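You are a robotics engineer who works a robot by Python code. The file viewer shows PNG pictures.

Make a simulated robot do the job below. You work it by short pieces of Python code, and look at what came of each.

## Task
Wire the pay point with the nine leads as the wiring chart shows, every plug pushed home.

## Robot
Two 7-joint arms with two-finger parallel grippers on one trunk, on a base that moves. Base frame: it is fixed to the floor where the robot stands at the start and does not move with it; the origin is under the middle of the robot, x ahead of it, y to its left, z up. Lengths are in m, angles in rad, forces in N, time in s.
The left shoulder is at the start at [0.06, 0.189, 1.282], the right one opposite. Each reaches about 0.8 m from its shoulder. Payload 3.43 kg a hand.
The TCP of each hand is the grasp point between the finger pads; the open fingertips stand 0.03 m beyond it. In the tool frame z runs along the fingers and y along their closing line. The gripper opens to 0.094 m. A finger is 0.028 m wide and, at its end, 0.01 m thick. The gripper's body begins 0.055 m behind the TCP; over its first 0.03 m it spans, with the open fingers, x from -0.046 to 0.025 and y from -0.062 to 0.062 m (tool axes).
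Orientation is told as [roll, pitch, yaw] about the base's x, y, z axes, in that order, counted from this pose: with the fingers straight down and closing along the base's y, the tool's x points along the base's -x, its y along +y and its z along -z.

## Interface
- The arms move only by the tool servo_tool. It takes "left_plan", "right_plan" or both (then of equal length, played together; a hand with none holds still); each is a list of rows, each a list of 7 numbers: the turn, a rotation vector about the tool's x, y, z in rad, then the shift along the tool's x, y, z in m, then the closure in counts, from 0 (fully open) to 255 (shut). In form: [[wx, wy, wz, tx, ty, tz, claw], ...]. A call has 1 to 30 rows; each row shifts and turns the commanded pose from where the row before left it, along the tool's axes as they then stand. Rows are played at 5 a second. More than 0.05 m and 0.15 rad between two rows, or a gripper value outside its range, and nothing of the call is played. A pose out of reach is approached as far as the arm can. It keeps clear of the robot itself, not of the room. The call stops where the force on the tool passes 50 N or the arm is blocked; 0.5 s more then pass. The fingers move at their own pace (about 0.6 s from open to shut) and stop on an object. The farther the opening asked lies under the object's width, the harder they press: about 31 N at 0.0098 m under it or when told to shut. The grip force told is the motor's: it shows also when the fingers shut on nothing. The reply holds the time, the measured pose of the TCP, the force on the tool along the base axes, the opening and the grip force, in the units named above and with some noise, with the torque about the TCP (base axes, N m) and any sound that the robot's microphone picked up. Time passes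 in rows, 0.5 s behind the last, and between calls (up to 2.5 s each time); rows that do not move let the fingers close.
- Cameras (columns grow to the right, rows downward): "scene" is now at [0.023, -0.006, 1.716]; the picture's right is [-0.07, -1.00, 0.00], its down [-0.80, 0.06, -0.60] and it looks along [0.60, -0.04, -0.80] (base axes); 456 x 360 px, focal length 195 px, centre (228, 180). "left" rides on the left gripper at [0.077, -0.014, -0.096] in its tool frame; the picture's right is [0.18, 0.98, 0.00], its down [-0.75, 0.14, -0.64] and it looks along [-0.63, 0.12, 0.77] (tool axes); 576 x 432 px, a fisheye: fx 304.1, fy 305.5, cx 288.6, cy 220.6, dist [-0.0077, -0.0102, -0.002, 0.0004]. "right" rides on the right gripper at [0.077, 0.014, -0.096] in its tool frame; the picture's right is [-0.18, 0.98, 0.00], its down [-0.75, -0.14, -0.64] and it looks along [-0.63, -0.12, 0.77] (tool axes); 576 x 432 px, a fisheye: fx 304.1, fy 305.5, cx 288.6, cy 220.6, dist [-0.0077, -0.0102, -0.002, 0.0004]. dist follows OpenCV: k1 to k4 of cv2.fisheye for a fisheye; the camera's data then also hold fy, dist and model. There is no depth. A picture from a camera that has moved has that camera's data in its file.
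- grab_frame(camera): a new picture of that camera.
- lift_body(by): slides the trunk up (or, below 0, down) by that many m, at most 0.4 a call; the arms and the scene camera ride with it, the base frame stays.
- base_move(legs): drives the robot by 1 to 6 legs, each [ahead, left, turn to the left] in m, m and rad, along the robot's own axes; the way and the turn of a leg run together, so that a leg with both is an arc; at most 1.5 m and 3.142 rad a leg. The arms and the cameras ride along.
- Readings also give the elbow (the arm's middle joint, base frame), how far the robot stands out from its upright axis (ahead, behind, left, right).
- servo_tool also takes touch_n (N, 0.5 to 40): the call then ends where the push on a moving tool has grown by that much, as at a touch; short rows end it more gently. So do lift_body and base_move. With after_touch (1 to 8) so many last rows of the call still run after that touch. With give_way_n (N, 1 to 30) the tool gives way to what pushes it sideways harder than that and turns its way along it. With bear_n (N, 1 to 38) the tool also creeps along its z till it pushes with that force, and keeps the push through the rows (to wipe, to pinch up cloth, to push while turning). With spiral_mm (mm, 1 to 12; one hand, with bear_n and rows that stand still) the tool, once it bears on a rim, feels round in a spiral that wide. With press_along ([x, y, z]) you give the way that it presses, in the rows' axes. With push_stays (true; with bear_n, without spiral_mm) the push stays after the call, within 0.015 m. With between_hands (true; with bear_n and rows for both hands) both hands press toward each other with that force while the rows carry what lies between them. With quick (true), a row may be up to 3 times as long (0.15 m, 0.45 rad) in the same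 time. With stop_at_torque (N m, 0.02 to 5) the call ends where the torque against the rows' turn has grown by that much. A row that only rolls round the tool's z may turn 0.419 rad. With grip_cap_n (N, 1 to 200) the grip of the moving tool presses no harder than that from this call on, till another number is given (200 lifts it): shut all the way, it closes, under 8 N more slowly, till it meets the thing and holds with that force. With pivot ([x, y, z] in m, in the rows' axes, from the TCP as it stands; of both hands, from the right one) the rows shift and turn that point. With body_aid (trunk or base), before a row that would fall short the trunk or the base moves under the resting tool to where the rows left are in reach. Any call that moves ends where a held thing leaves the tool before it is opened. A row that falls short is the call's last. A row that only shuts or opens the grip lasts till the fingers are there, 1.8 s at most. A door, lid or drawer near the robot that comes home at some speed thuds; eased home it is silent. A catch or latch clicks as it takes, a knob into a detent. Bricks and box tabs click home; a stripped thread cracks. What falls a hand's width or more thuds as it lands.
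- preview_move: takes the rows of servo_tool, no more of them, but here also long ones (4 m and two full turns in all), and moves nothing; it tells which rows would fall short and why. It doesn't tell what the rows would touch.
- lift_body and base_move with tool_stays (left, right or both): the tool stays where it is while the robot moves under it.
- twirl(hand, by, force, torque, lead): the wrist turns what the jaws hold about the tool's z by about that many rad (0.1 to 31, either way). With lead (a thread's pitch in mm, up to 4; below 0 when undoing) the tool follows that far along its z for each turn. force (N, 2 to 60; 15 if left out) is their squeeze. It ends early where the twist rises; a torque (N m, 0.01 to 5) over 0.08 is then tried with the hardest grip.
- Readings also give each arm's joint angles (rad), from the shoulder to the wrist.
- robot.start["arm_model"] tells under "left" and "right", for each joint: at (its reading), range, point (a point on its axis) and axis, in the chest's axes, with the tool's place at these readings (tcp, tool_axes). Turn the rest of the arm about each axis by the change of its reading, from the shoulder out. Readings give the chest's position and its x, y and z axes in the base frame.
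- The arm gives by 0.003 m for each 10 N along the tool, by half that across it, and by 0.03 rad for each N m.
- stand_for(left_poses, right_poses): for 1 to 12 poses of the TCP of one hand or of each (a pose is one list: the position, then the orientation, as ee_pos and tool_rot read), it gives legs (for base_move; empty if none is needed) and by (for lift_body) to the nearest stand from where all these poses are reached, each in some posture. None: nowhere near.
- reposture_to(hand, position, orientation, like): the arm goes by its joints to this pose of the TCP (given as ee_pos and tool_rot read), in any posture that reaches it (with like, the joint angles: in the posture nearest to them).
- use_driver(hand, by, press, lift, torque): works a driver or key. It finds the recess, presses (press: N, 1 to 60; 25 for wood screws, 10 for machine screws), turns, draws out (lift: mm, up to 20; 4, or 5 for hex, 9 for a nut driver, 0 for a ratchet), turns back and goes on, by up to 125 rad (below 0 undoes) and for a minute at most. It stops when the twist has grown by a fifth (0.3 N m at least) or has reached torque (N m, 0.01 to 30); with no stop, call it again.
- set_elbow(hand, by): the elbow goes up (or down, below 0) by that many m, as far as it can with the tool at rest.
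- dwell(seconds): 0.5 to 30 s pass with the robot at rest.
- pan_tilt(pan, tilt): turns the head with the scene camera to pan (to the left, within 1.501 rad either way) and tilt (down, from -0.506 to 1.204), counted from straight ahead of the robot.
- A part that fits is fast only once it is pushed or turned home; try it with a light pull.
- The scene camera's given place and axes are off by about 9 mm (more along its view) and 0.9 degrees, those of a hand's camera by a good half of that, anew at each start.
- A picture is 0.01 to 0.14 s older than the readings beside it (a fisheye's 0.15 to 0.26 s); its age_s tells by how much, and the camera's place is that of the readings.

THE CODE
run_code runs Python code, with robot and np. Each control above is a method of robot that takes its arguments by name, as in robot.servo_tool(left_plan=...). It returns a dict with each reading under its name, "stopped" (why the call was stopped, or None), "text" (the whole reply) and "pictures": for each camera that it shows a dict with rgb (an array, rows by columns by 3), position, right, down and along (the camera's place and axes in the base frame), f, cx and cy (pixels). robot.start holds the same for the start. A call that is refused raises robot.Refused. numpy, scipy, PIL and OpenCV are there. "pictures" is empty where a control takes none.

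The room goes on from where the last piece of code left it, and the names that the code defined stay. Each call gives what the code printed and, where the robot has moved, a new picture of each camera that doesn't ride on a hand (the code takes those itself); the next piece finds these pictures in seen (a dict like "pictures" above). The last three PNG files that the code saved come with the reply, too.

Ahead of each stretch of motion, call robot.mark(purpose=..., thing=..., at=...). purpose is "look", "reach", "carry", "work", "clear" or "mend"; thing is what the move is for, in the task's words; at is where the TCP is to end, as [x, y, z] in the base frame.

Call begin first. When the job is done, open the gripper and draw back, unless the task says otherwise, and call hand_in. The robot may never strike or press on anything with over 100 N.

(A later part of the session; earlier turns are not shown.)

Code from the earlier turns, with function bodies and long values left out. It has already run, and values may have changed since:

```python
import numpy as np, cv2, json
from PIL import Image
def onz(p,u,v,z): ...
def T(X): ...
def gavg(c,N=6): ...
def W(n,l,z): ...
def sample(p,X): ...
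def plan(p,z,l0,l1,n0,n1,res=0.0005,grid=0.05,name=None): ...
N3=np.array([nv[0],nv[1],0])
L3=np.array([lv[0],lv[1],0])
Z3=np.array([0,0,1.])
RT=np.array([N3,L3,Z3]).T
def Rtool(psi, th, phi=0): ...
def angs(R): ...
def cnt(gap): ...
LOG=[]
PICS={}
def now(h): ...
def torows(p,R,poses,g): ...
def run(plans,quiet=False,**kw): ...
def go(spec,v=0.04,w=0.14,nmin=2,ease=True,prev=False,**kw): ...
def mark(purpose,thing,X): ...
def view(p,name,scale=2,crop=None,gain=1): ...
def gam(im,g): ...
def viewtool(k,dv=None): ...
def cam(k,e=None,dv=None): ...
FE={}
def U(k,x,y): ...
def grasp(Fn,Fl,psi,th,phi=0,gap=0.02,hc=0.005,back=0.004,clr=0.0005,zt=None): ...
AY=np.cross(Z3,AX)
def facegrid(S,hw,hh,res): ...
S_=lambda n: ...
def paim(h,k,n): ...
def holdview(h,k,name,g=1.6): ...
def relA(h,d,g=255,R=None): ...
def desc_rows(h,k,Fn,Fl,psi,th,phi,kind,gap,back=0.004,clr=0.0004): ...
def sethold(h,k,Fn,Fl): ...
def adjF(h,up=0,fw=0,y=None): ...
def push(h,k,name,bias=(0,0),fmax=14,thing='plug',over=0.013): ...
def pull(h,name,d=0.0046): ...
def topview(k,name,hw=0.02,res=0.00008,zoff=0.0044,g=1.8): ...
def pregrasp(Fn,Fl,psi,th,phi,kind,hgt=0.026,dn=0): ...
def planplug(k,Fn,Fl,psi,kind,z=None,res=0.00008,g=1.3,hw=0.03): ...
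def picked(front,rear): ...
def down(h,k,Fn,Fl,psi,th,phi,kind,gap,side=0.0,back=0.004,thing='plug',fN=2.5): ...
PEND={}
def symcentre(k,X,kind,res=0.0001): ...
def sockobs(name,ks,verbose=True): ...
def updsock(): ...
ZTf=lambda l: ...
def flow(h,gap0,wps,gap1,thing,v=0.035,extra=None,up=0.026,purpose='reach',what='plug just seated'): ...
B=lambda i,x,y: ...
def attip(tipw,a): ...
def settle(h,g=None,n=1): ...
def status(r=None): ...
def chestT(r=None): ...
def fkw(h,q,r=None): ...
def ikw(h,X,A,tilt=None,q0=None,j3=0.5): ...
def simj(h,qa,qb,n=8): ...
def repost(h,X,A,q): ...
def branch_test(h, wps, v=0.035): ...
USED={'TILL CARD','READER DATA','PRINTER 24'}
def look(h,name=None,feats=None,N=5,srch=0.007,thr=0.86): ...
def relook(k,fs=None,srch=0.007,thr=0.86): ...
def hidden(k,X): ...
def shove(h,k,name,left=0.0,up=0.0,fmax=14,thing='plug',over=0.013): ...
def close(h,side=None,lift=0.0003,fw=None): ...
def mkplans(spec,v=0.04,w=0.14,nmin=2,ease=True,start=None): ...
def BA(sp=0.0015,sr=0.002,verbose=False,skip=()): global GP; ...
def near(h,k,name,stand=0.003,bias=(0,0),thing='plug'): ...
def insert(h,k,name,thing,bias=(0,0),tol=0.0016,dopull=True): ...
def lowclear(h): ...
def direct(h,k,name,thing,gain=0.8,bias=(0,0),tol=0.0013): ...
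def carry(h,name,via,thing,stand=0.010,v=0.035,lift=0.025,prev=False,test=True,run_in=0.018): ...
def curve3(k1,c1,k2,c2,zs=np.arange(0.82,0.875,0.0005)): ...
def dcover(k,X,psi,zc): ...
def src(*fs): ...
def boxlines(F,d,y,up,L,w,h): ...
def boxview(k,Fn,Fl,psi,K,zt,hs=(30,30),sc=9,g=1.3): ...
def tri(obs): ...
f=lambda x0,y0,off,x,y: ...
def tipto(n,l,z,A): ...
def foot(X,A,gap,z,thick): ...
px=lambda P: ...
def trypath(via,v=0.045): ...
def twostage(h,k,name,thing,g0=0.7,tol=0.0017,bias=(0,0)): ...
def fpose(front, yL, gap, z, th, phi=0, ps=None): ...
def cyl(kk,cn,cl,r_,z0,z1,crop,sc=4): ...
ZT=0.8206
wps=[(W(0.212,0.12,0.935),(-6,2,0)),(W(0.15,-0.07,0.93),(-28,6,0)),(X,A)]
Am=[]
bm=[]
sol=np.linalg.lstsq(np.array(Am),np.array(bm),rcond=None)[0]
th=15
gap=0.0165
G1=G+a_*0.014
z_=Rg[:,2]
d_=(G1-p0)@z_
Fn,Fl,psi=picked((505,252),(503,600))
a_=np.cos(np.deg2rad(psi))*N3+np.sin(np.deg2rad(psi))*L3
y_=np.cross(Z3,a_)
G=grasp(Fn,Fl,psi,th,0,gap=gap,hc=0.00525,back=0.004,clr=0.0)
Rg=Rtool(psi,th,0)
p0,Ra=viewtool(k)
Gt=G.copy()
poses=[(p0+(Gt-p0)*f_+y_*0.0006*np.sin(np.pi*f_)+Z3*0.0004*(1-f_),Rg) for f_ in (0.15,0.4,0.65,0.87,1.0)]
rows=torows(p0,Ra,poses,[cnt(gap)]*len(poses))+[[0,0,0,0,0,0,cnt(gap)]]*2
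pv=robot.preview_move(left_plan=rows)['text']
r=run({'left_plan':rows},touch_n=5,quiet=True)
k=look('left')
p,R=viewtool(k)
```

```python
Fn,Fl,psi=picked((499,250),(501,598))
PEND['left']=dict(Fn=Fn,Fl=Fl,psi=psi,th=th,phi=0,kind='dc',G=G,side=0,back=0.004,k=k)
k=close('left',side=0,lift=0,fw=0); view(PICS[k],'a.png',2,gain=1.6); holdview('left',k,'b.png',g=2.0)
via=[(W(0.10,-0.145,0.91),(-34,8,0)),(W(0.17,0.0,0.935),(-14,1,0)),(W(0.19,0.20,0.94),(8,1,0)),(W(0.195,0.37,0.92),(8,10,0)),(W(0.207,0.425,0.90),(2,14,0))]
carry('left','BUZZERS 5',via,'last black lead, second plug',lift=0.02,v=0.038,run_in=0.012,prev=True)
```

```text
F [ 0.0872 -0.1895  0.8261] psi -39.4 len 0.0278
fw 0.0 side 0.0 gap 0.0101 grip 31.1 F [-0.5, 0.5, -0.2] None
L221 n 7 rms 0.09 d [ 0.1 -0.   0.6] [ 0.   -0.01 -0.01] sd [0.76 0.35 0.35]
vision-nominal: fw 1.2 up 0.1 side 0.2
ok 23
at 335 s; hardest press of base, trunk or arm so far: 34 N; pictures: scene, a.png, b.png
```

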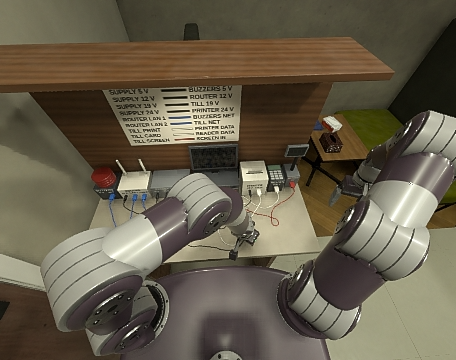

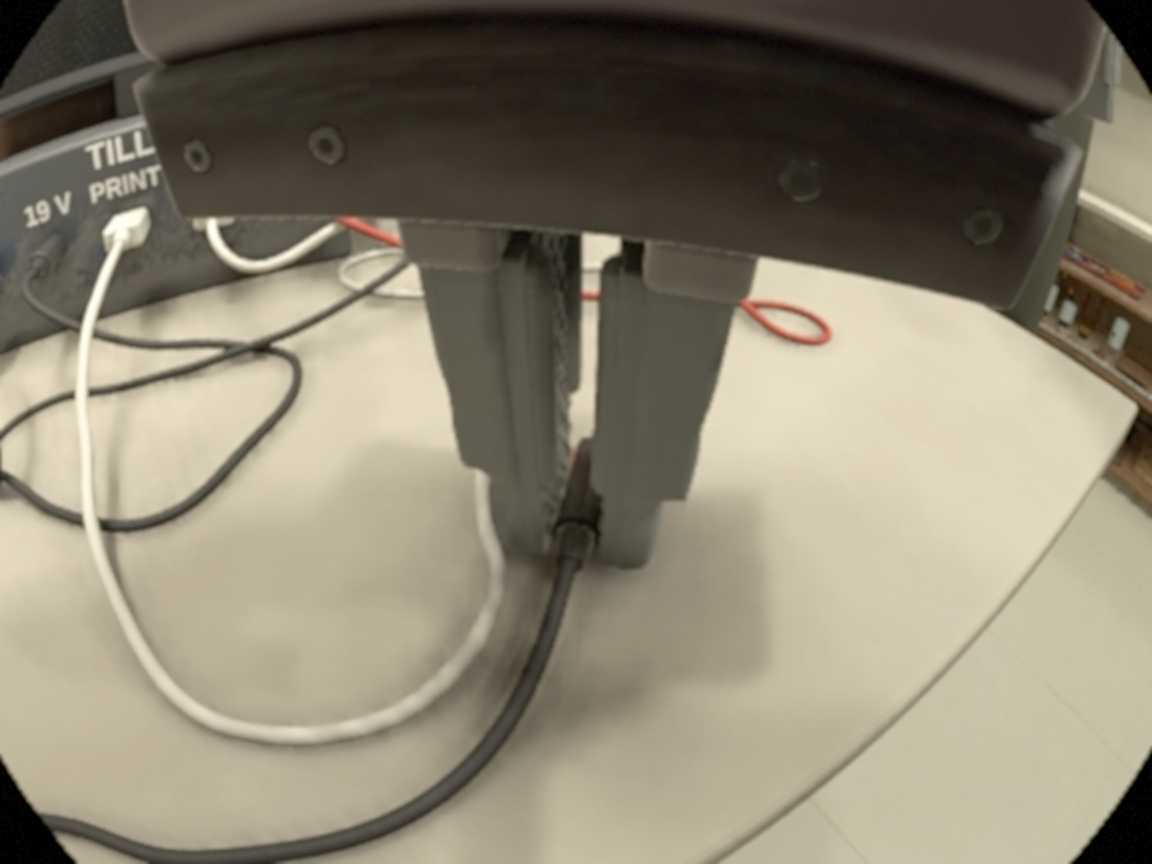

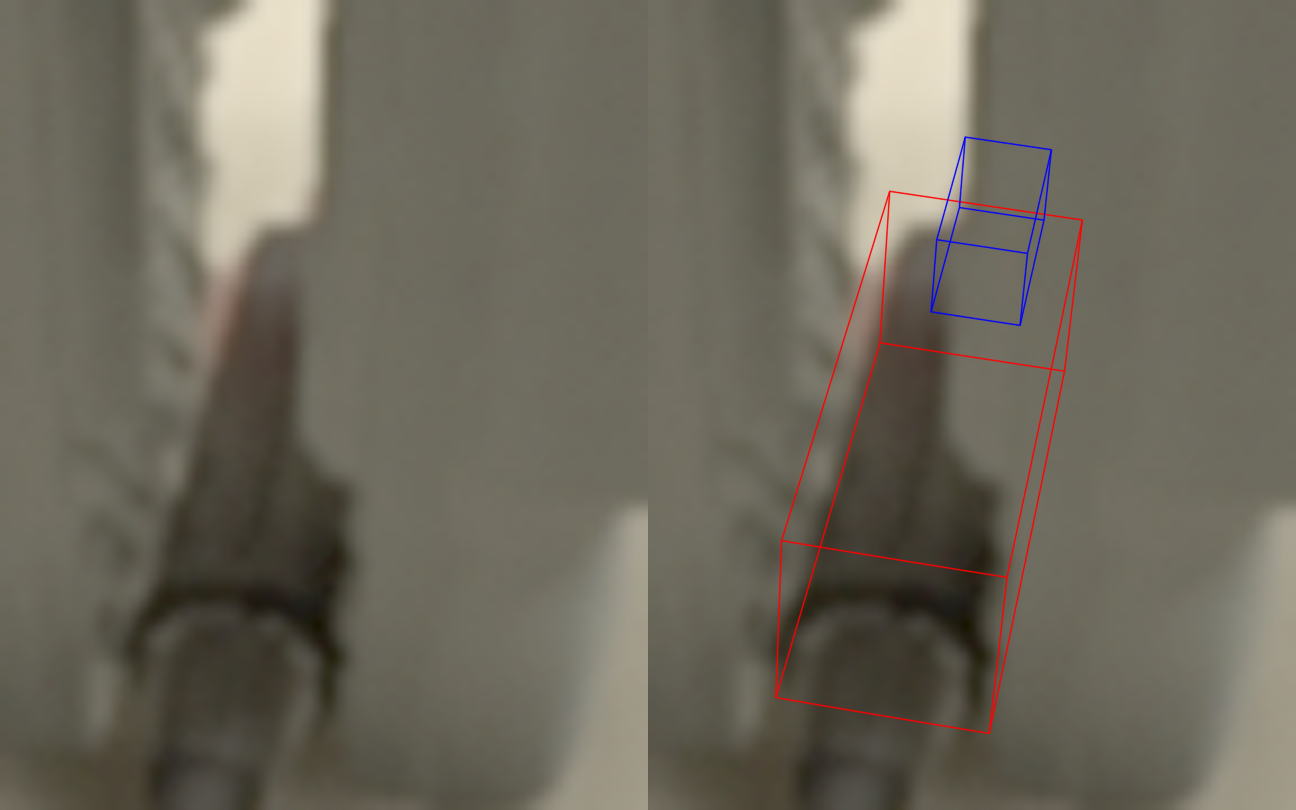

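```python
adjF('left',fw=-0.0018,up=-0.0003)
k2=carry('left','BUZZERS 5',via,'last black lead, second plug',lift=0.02,v=0.036,run_in=0.012,off=(0.0,0.0005))
if k2:
    k=k2; print('elbow',T(LOG[-1]['left_elbow']))
```

```text
left pos [0.2385 0.4308 0.8931] ang [ 1.  15.1 -0.1] F [0.1 0.  0.2] gap 0.0101 grip 31.1 q [0.728, 0.951, 0.187, 1.353, 0.382, 0.48, -1.031]
t 340.7 stopped None ["left joints allow a turn about the tool's z of: [1.92, -4.014]", 'hardest press of base, trunk or arm so far: 34 N', 'stops so far: 1']
chest 1.156 | left elbow n 0.039 z 1.282 shelf 0.122 J5 0.38 J6 0.48 | right elbow n -0.015 z 1.379 shelf 0.150 J5 -0.04 J6 0.76
L222 n 5 rms 0.14 d [-1.9  2.   1.7] [-0.04  0.01 -0.02] sd [0.26 0.21 0.19]
standoff 9.5 left 1.44 up 2.92 mm; yaw 0.01 pitch 0.03 roll -0.29
elbow [0.039  0.3031 1.2825]
at 341 s; hardest press of base, trunk or arm so far: 34 N; pictures: scene, a.png, b.png, c.png
```

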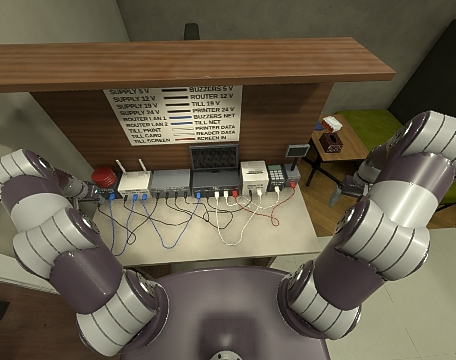

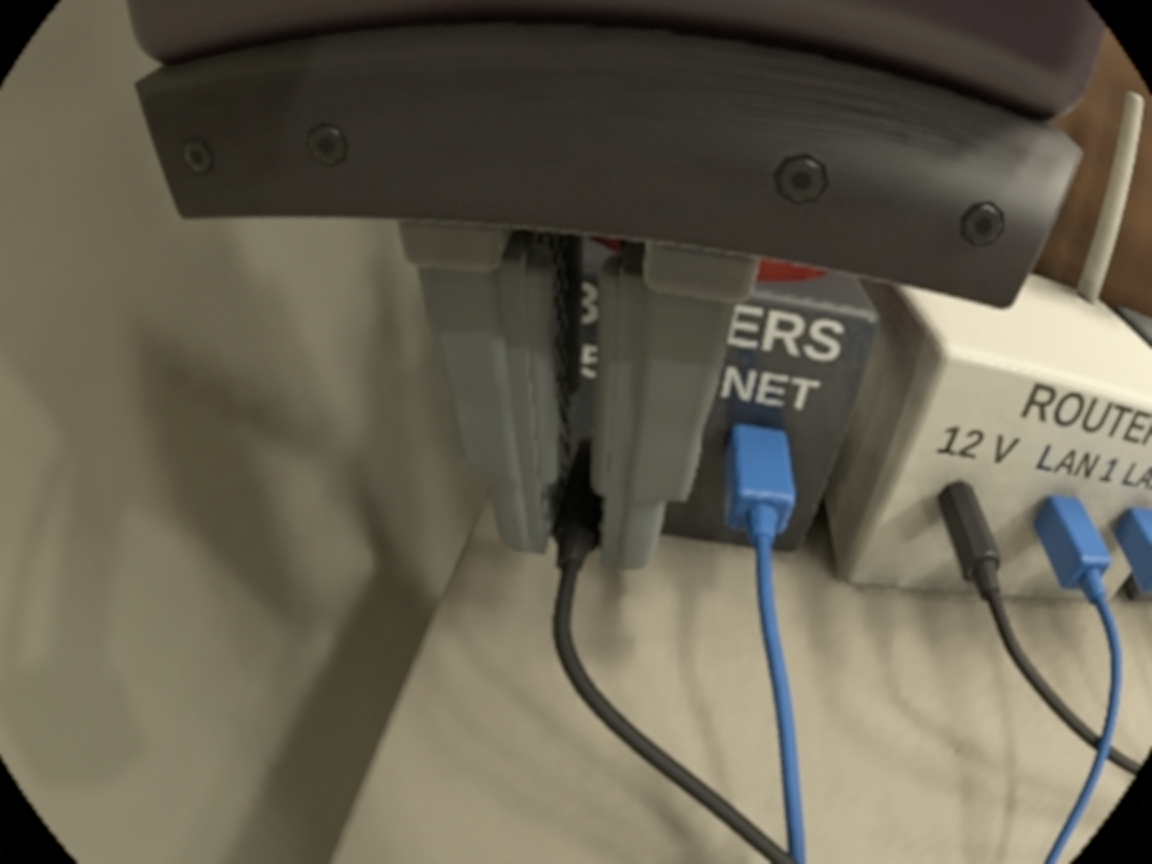

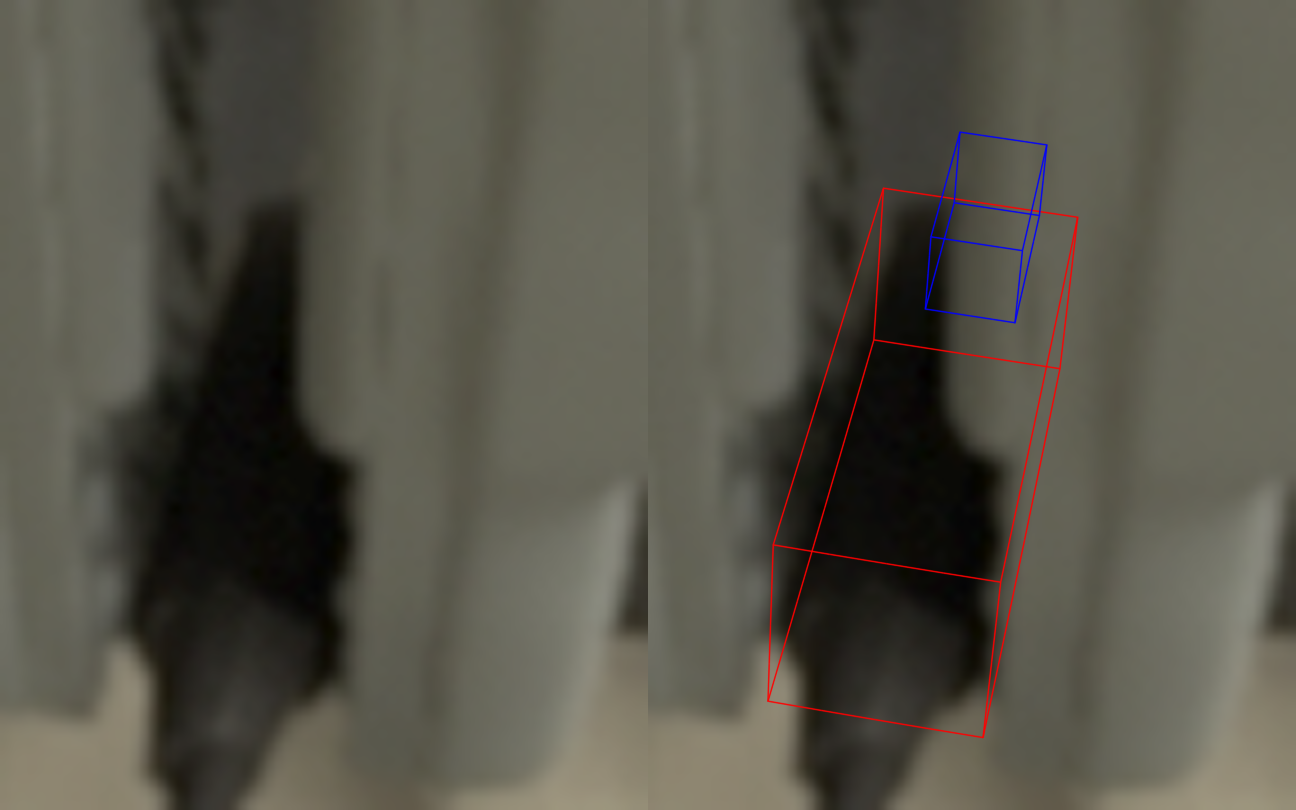

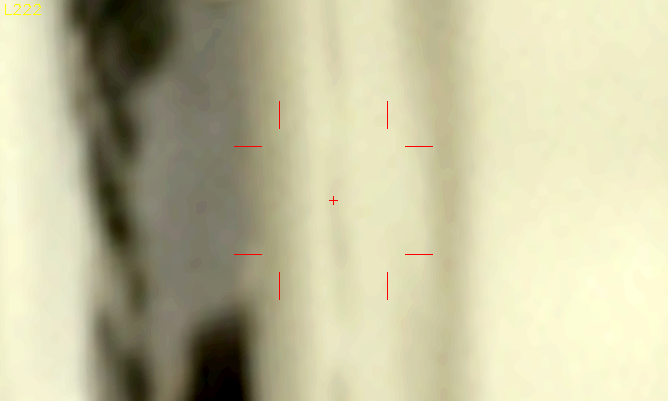

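```python
def labelcmp(kk,ref='L196'):
    Sx=S_('BUZZERS 5')+Z3*0.022-AY*0.015; g_=facegrid(Sx,0.036,0.022,0.00008)
    A_=gam(sample(cam(kk),g_),1.4); B_=gam(sample(cam(ref),g_),1.4)
    ga,gb=A_.mean(2),B_.mean(2); nrm=lambda x:np.clip((x-np.percentile(x,5))/(np.percentile(x,99.5)-np.percentile(x,5))*255,0,255)
    ov=np.dstack([nrm(ga),nrm(gb),nrm(gb)]).astype(np.uint8)
    return np.vstack([np.hstack([A_,B_]),np.hstack([ov,ov*0])])
Image.fromarray(labelcmp(k)).save('a.png')
print([n for n,f_ in FE.items() if k in f_['obs']])
```

```text
['ROU', 'lr12', 'lLAN1', 'lERS', 'lbNET']
at 341 s; hardest press of base, trunk or arm so far: 34 N; pictures: a.png
```

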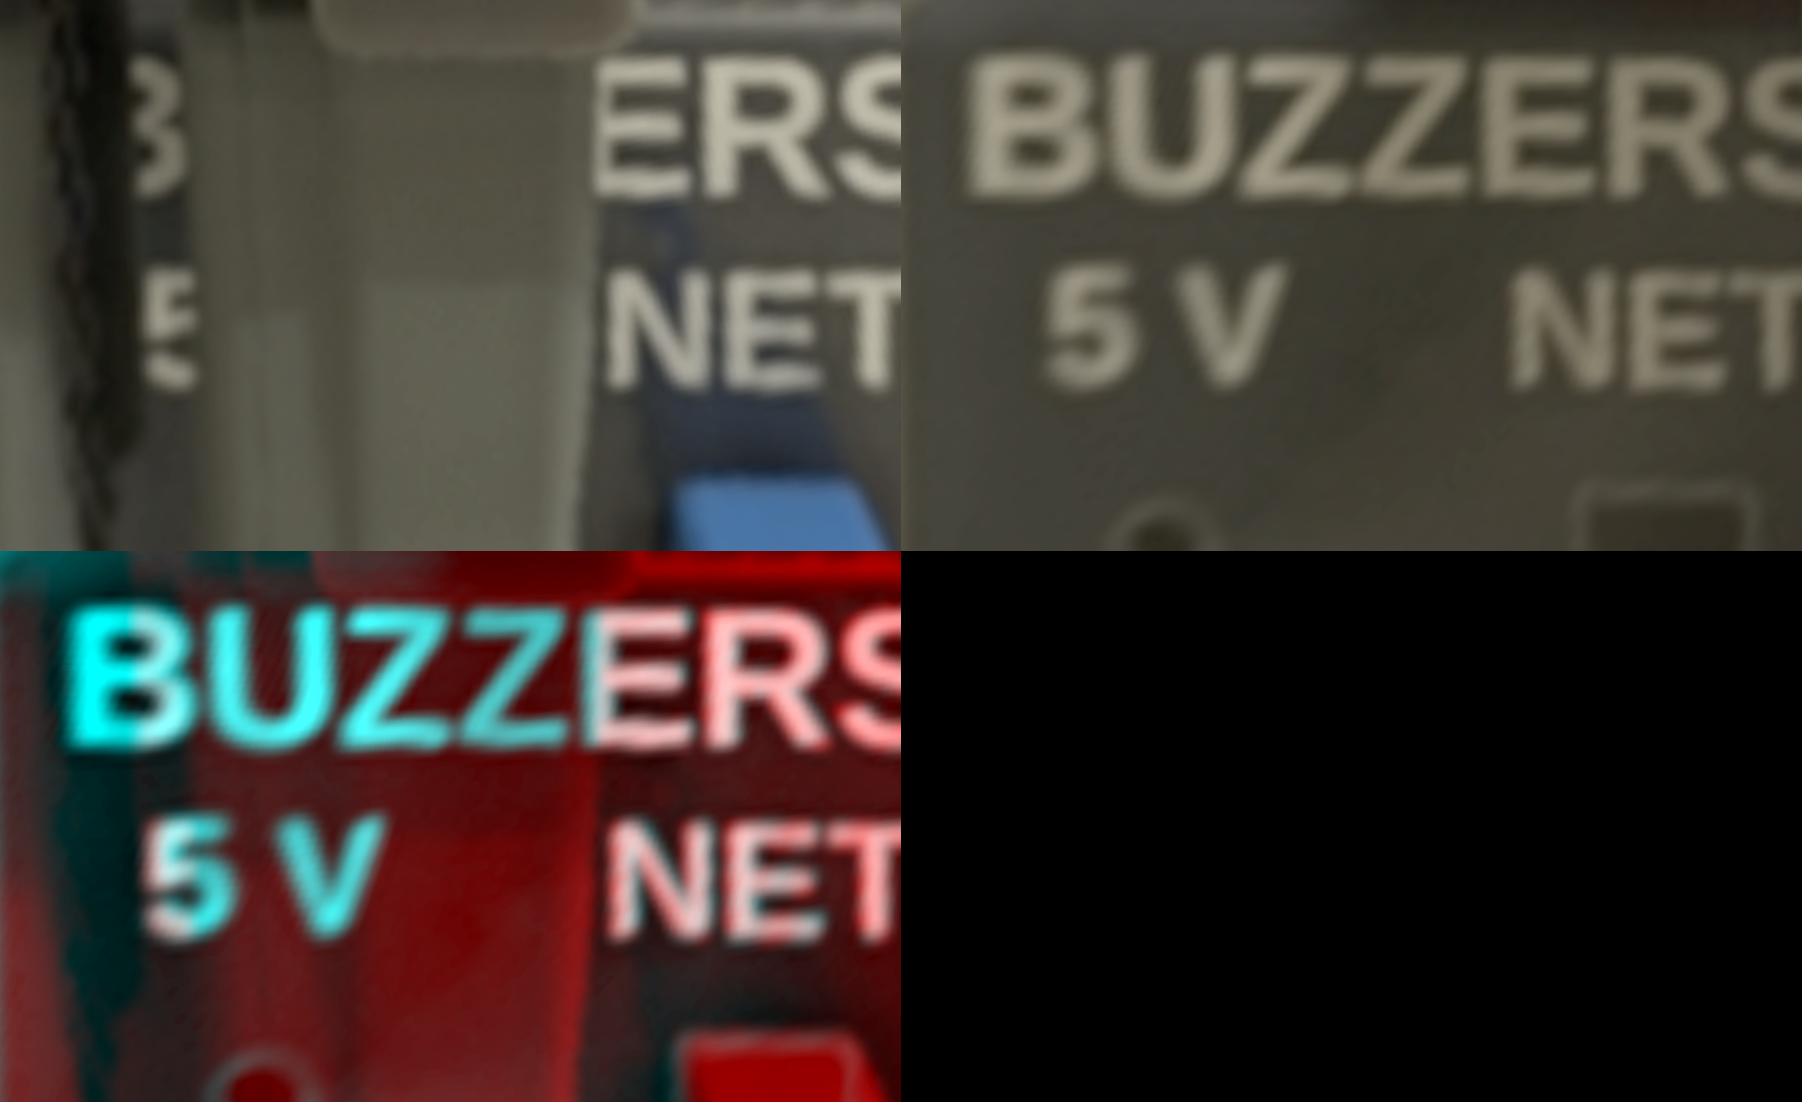

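```python
k,ok=twostage('left',k,'BUZZERS 5','last black lead, second plug',g0=0.72); print(k,ok); view(PICS[k],'a.png',2,gain=1.3)
```

```text
near: F [ 0.1  0.3 -0.6] None
L223 n 5 rms 0.16 d [-1.7  1.5  1.7] [-0.07  0.02 -0.  ] sd [0.25 0.19 0.19]
standoff 3.8 left -0.14 up 1.56 mm; yaw 0.11 pitch 0.03 roll 0.28
push: stopped in row 12 (l ['heard: snap'] F [-3.   0.2  0.7]
chest 1.156 | left elbow n 0.050 z 1.272 shelf 0.118 J5 0.31 J6 0.52 | right elbow n -0.015 z 1.379 shelf 0.150 J5 -0.04 J6 0.76
L224 n 4 rms 0.14 d [-0.9  1.1  0.9] [-0.02  0.   -0.  ] sd [0.23 0.19 0.18]
standoff -9.6 left 0.32 up -0.16 mm; yaw 0.17 pitch -0.73 roll 0.17
pull: F [ 5.   1.5 -1.9] gap 0.0101 None []
L225 n 4 rms 0.23 d [0.2 2.5 0.1] [-0.14  0.07  0.1 ] sd [0.26 0.2  0.21]
standoff -10.4 left 0.14 up -0.19 mm; yaw -0.05 pitch 0.32 roll 0.33
L225 True
at 346 s; hardest press of base, trunk or arm so far: 34 N; pictures: scene, b.png, a.png
```

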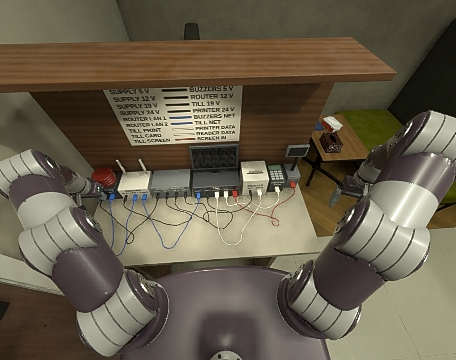

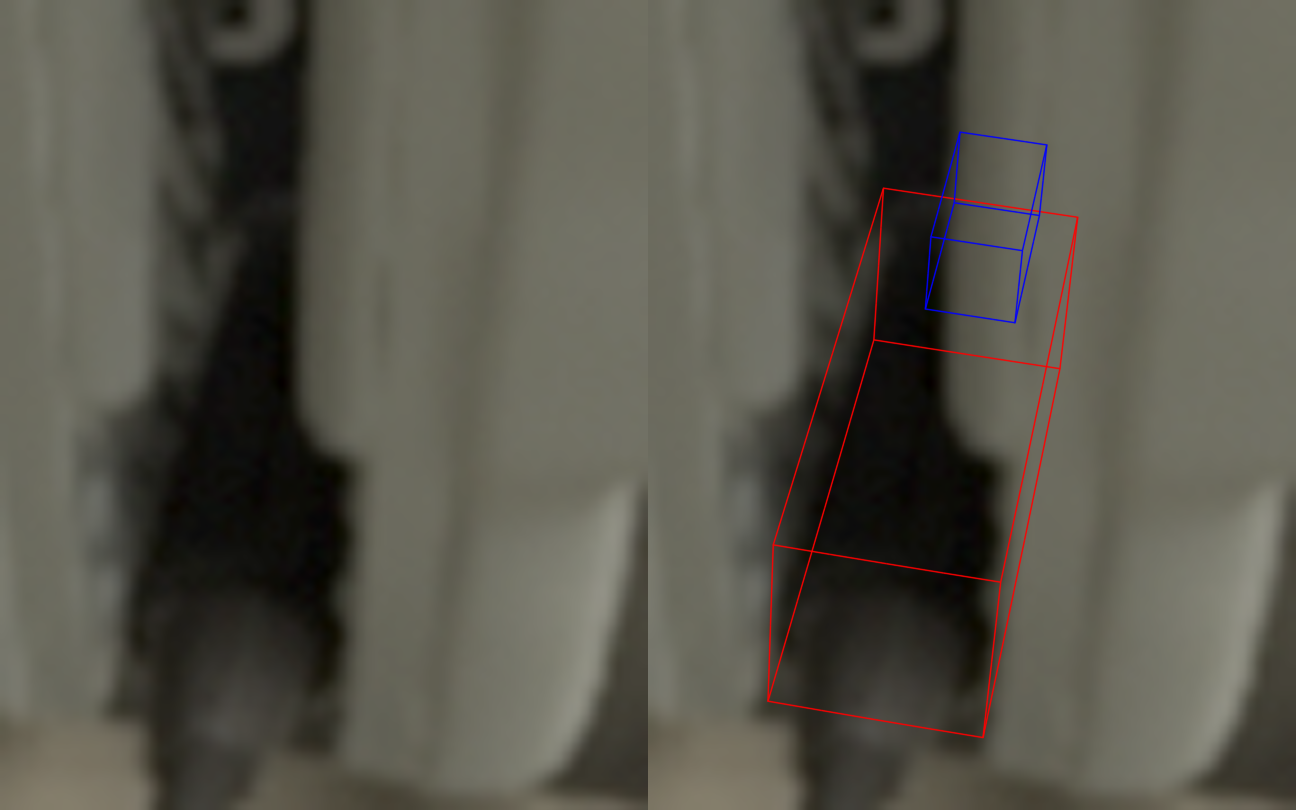

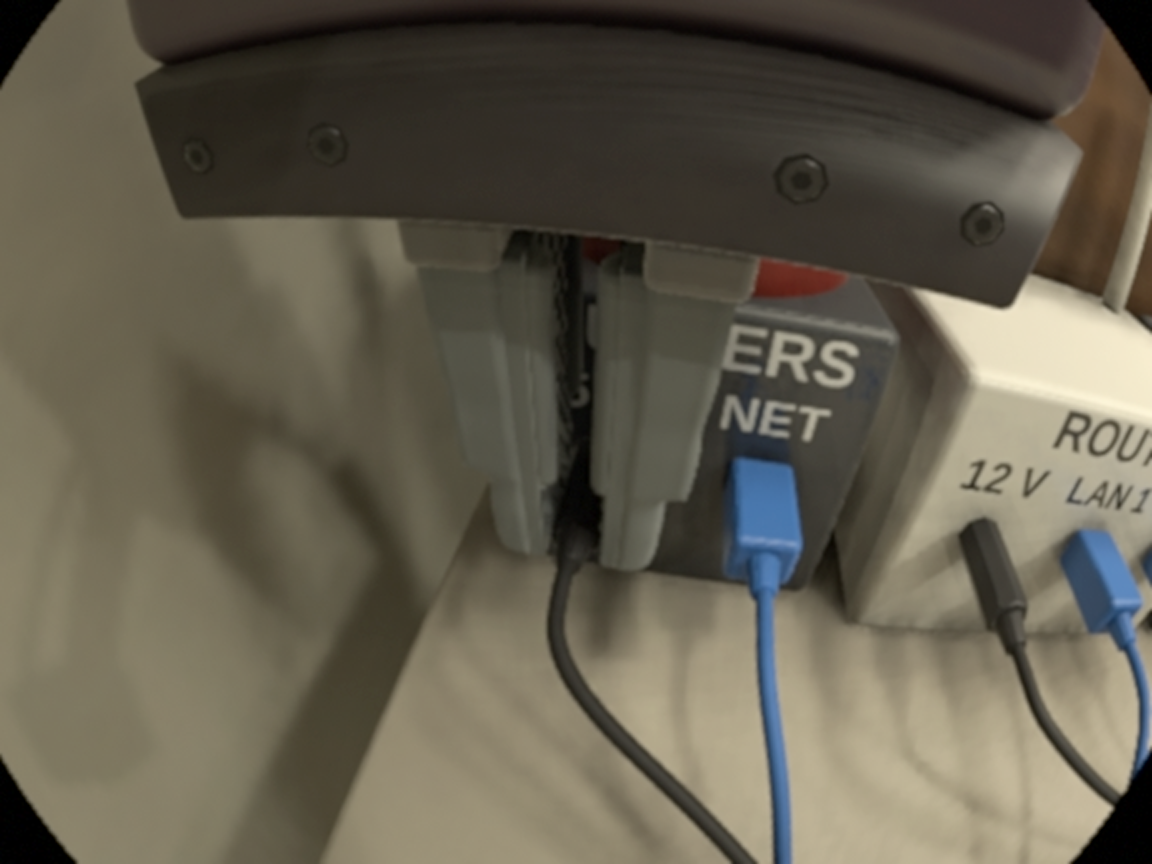

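```python
wps=[(W(0.205,0.405,0.932),(0,14,0)),(W(0.165,0.34,0.94),(0,14,0))]
bt=branch_test('left',wps); print(bt)
p,R=now('left'); A=angs(R)
first=[(p-R[:,2]*0.026-N3*0.004,tuple(A))]
gfun=lambda n:[cnt(0.0195)]*min(4,n)+[cnt(0.08)]*max(0,n-4)
pl=mkplans({'left':(first+wps,gfun)},0.03); print(robot.preview_move(**pl)['text'][:100],len(pl['left_plan']))
mark('clear','black plug in BUZZERS 5',wps[-1][0])
r=run({'left_plan':[[0,0,0,0,0,0,cnt(0.0195)]]},quiet=True); print(r['left_finger_gap'],r['left_ft_force'])
r=run(mkplans({'left':(first+wps,gfun)},0.03)); status()
k=look('left',N=8); view(PICS[k],'a.png',2,gain=1.4)
ps=gavg('scene',12); plan(ps,0.84,0.50,-0.50,-0.03,0.34,0.0007,name='b.png');
```

```text
(6, 'every row is in reach')
every row is in reach 9
0.0193 [0.5, 0.4, 0.2]
left pos [0.1623 0.3388 0.9432] ang [ 0.1 13.9 -0.1] F [ 0.8 -0.7 -0.2] gap 0.0797 grip 0.1 q [0.672, 0.49, 0.384, 1.826, 0.55, 0.29, -1.182]
t 348.9 stopped None ["left joints allow a turn about the tool's z of: [1.92, -4.189]", 'hardest press of base, trunk or arm so far: 34 N', 'stops so far: 1']
chest 1.157 | left elbow n -0.003 z 1.371 shelf 0.138 J5 0.55 J6 0.29 | right elbow n -0.015 z 1.379 shelf 0.150 J5 -0.04 J6 0.76
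L226 n 11 rms 1.34 d [-2.   1.7  0.8] [ 0.1  -0.04 -0.05] sd [0.27 0.2  0.24]
at 349 s; hardest press of base, trunk or arm so far: 34 N; pictures: scene, a.png, b.png
```

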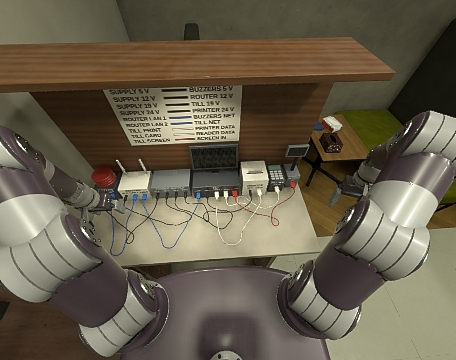

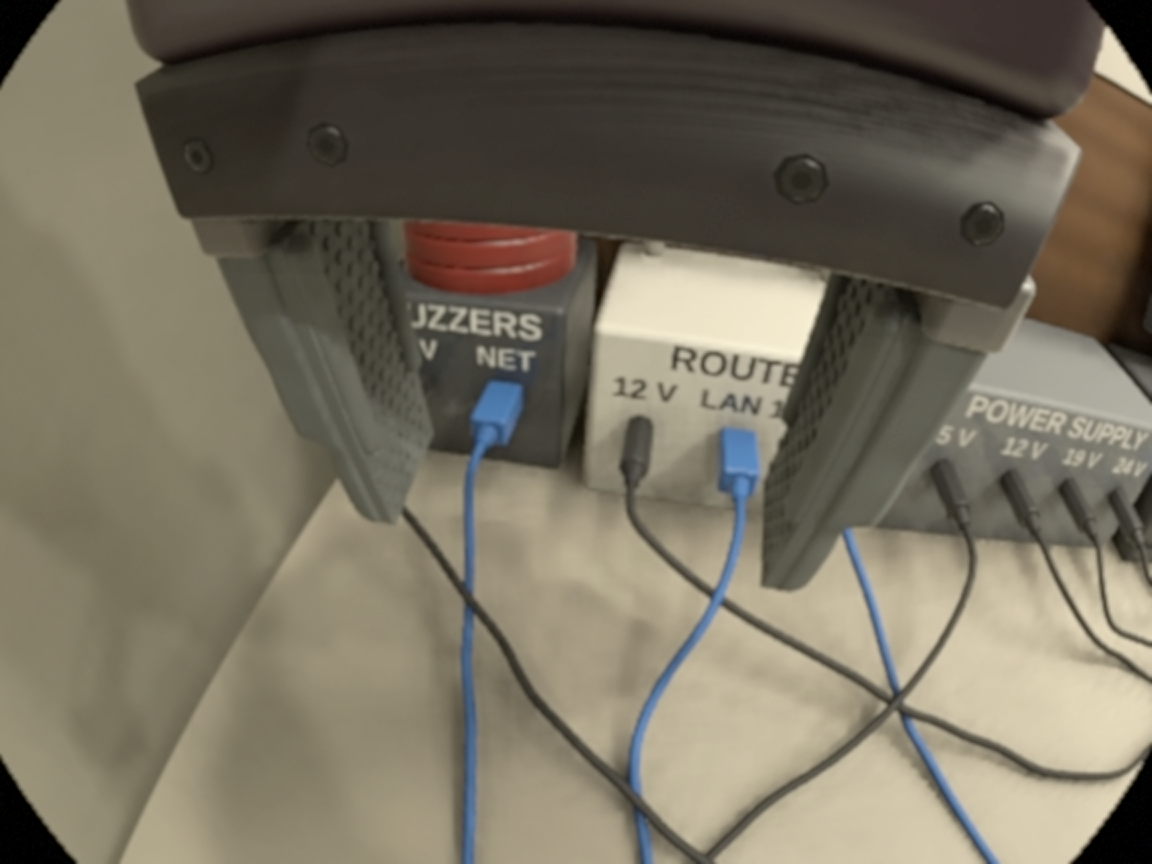

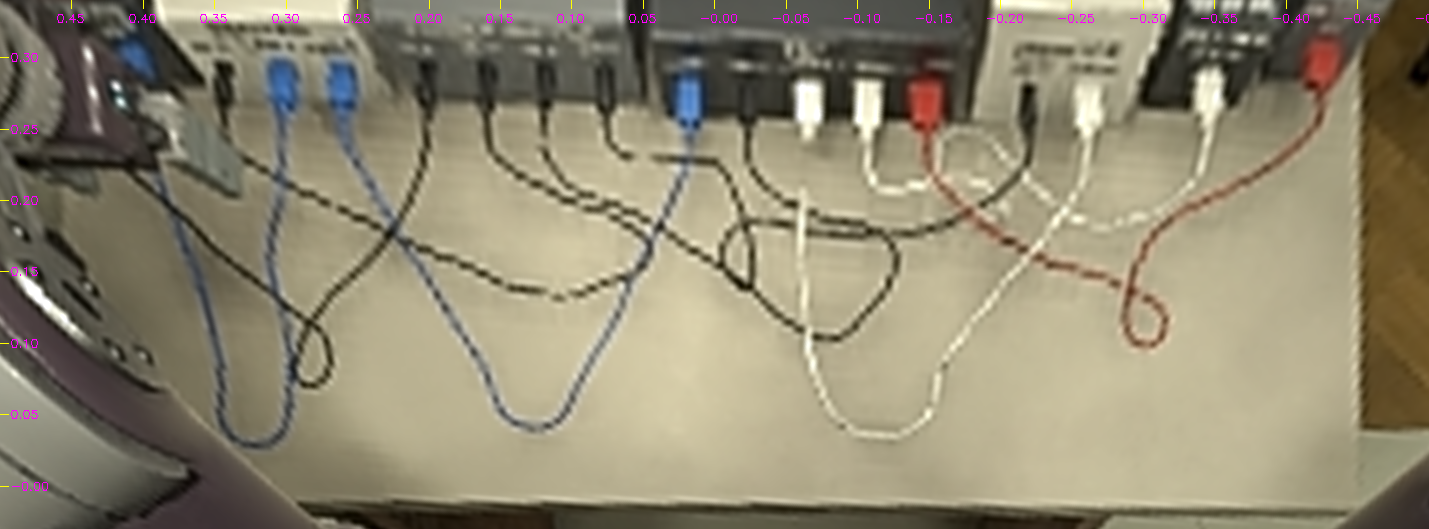

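```python
Xr=W(0.105,0.385,0.98)
mark('clear','left hand, clear of the leads',Xr)
r=go({'left':([(Xr,(0,14,0))],cnt(0.094))},v=0.025); status()
k=look('left',N=8); view(PICS[k],'a.png',2,gain=1.4)
ps=gavg('scene',12); plan(ps,0.862,0.50,-0.50,0.0,0.36,0.0007,name='b.png');
Image.fromarray(np.vstack([np.hstack([topview(kk,n,hw=0.016,res=0.0001) for kk,n in row]) for row in ([(k,'BUZZERS 5'),(k,'BUZZERS NET'),('L226','ROUTER 12'),('L226','ROUTER LAN1'),('L226','SUPPLY 5')],)])).save('c.png')
```

```text
left pos [0.1035 0.3864 0.9781] ang [ 0.1 13.8 -0.2] F [-0.3 -0.9 -1.4] gap 0.0938 grip 0.1 q [0.876, 0.382, 0.372, 1.871, 0.492, 0.403, -1.312]
t 350.4 stopped None ["left joints allow a turn about the tool's z of: [1.745, -4.363]", 'hardest press of base, trunk or arm so far: 34 N', 'stops so far: 1']
  err left [-0.33  0.11 -2.88] [ 0.06 -0.18 -0.19]
chest 1.157 | left elbow n -0.053 z 1.395 shelf 0.188 J5 0.49 J6 0.40 | right elbow n -0.015 z 1.379 shelf 0.150 J5 -0.04 J6 0.76
L227 n 12 rms 1.12 d [-1.3  1.5  1.8] [-0.01 -0.02 -0.04] sd [0.39 0.23 0.33]
at 350 s; hardest press of base, trunk or arm so far: 34 N; pictures: scene, a.png, b.png, c.png
```

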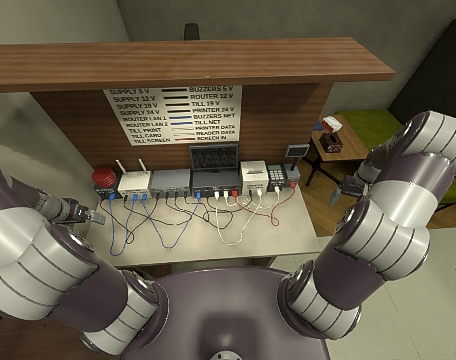

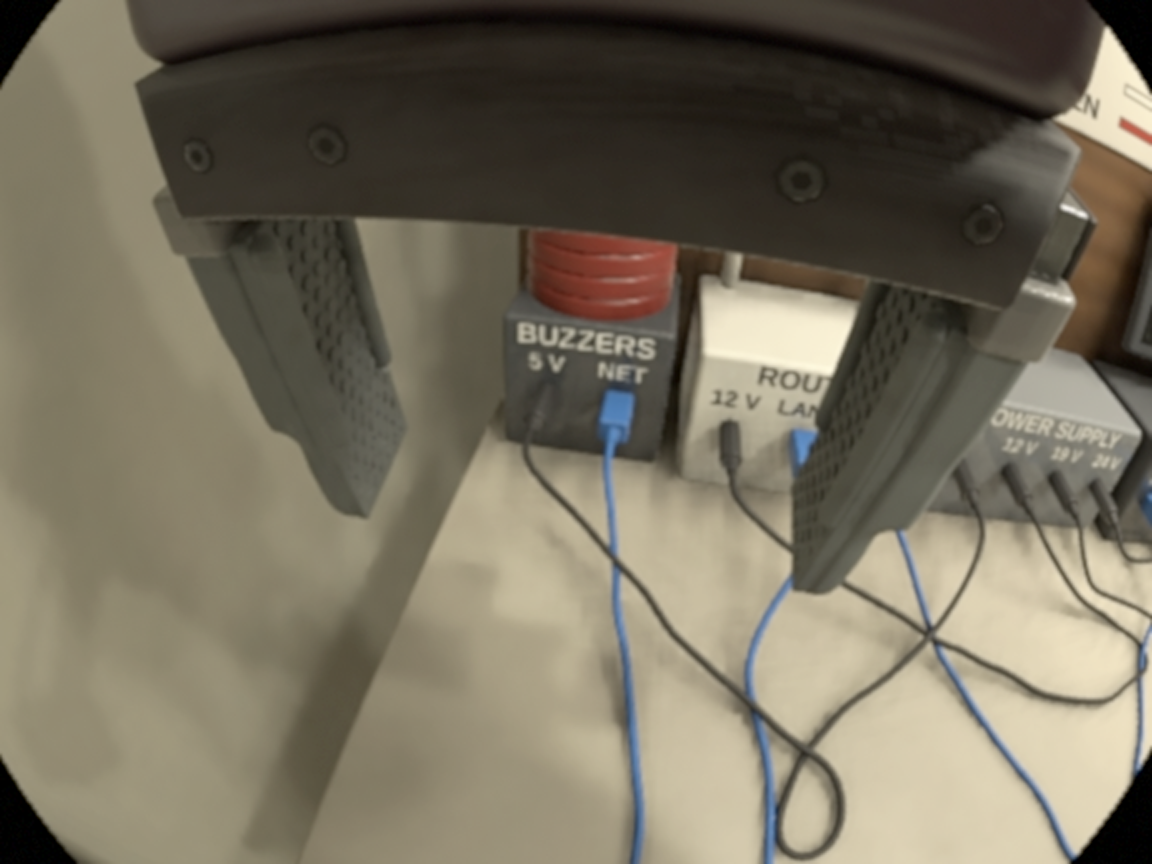

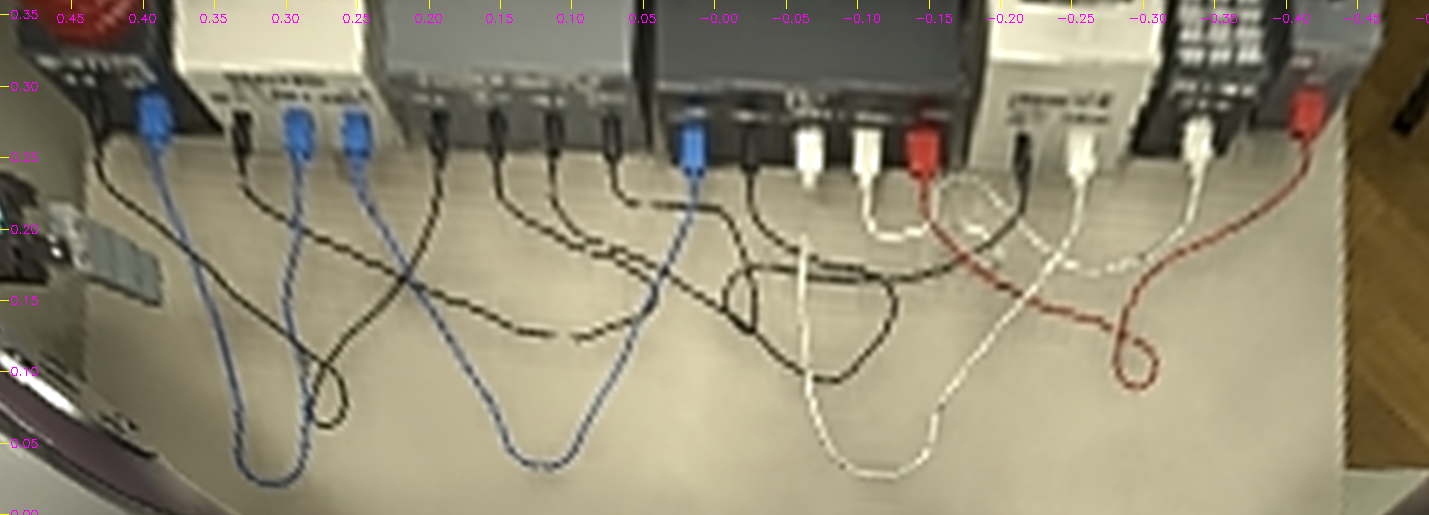

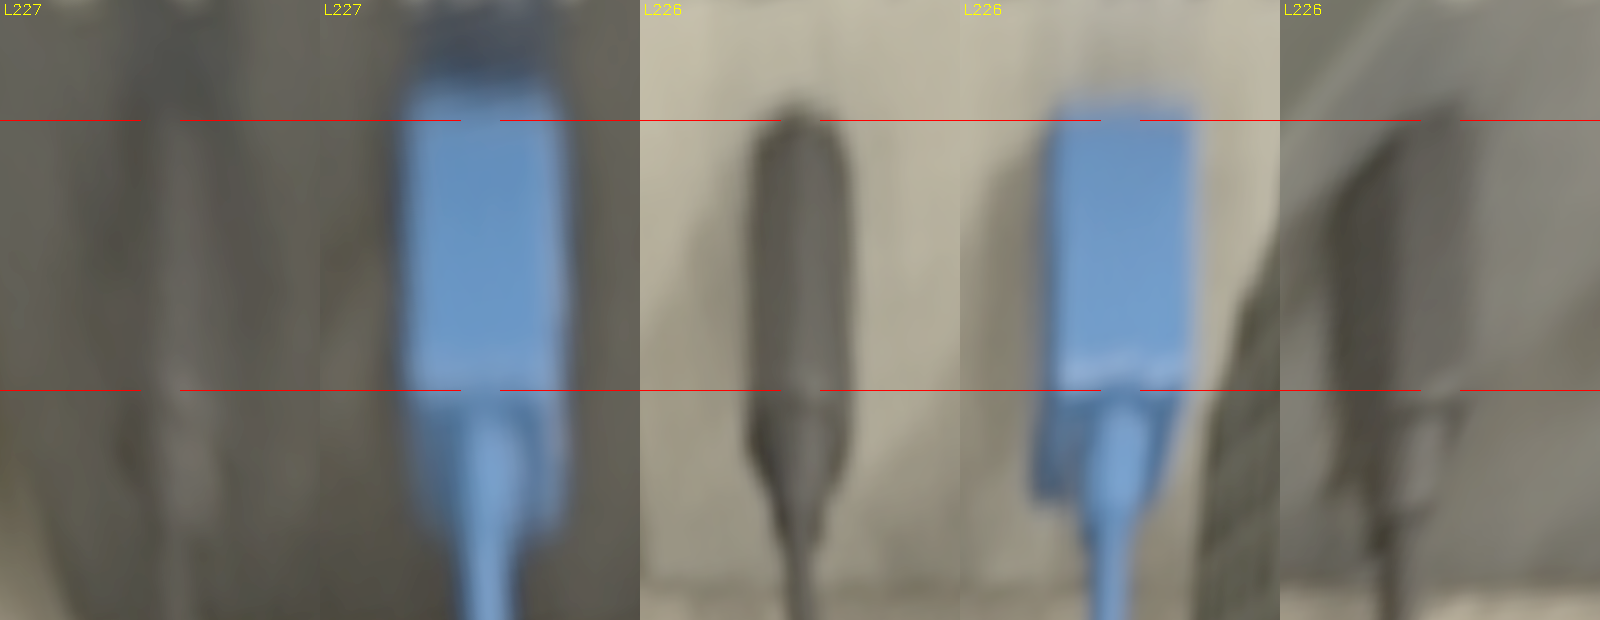

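```python
rows_=[[('L217','ROUTER LAN2',0.006),('L217','SUPPLY 12',0.005),('L217','SUPPLY 19',0.005),('L217','SUPPLY 24',0.005),('L188','TILL NET',0.006),('L172','TILL 19',0.005),('L218','TILL PRINT',0.0045)],
       [('L172','TILL CARD',0.0045),('L172','TILL SCREEN',0.005),('L172','PRINTER 24',0.005),('L164','PRINTER DATA',0.0045),('L165','READER DATA',0.0045),('L165','SCREEN IN',0.005),('L225','BUZZERS NET',0.006)]]
def tv(kk,n,z):
    im=topview(kk,n,hw=0.014,res=0.00013,zoff=z); cv2.putText(im,n,(3,im.shape[0]-8),0,0.5,(255,255,0),1); return im
Image.fromarray(np.vstack([np.hstack([tv(*x) for x in row]) for row in rows_])).save('a.png')
p0_=robot.start['pictures']['scene']['rgb']
Image.fromarray(np.hstack([cv2.resize(p0_,None,fx=1.7,fy=1.7,interpolation=cv2.INTER_CUBIC),cv2.resize(ps['rgb'],None,fx=1.7,fy=1.7,interpolation=cv2.INTER_CUBIC)])).save('b.png')
Image.fromarray(cv2.resize(ps['rgb'][84:150,100:250],None,fx=8,fy=8,interpolation=cv2.INTER_CUBIC)).save('c.png')
print(len(USED),sorted(USED)); print(LOG[-1]['text'][-600:])
```

```text
18 ['BUZZERS 5', 'BUZZERS NET', 'PRINTER 24', 'PRINTER DATA', 'READER DATA', 'ROUTER 12', 'ROUTER LAN1', 'ROUTER LAN2', 'SCREEN IN', 'SUPPLY 12', 'SUPPLY 19', 'SUPPLY 24', 'SUPPLY 5', 'TILL 19', 'TILL CARD', 'TILL NET', 'TILL PRINT', 'TILL SCREEN']
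ent: [0.0, -0.01, 0.01]
right_finger_gap: 0.08
right_grasp_force: 0.1
right_joint angles: [0.712, 0.51, 0.316, 1.641, -0.04, 0.759, -0.333]
right_elbow: [0.3562, -0.3293, 1.3787]
left joints allow a turn about the tool's z of: [1.745, -4.363]
trunk travel left (down, up): [-0.729, 0.261]
robot x, y, heading: [0.2696, 0.0613, -0.371]
stands out: [0.429, 0.255, 0.525, 0.513]
chest position: [0.2703, 0.0602, 1.1568]
chest axes: [[0.9319, -0.3627, -0.0012], [0.3627, 0.9319, 0.0], [0.0011, -0.0005, 1.0]]
head pan, tilt: [-0.073, 0.93]
hardest press of base, trunk or arm so far: 34 N
stops so far: 1
at 350 s; hardest press of base, trunk or arm so far: 34 N; pictures: a.png, b.png, c.png
```

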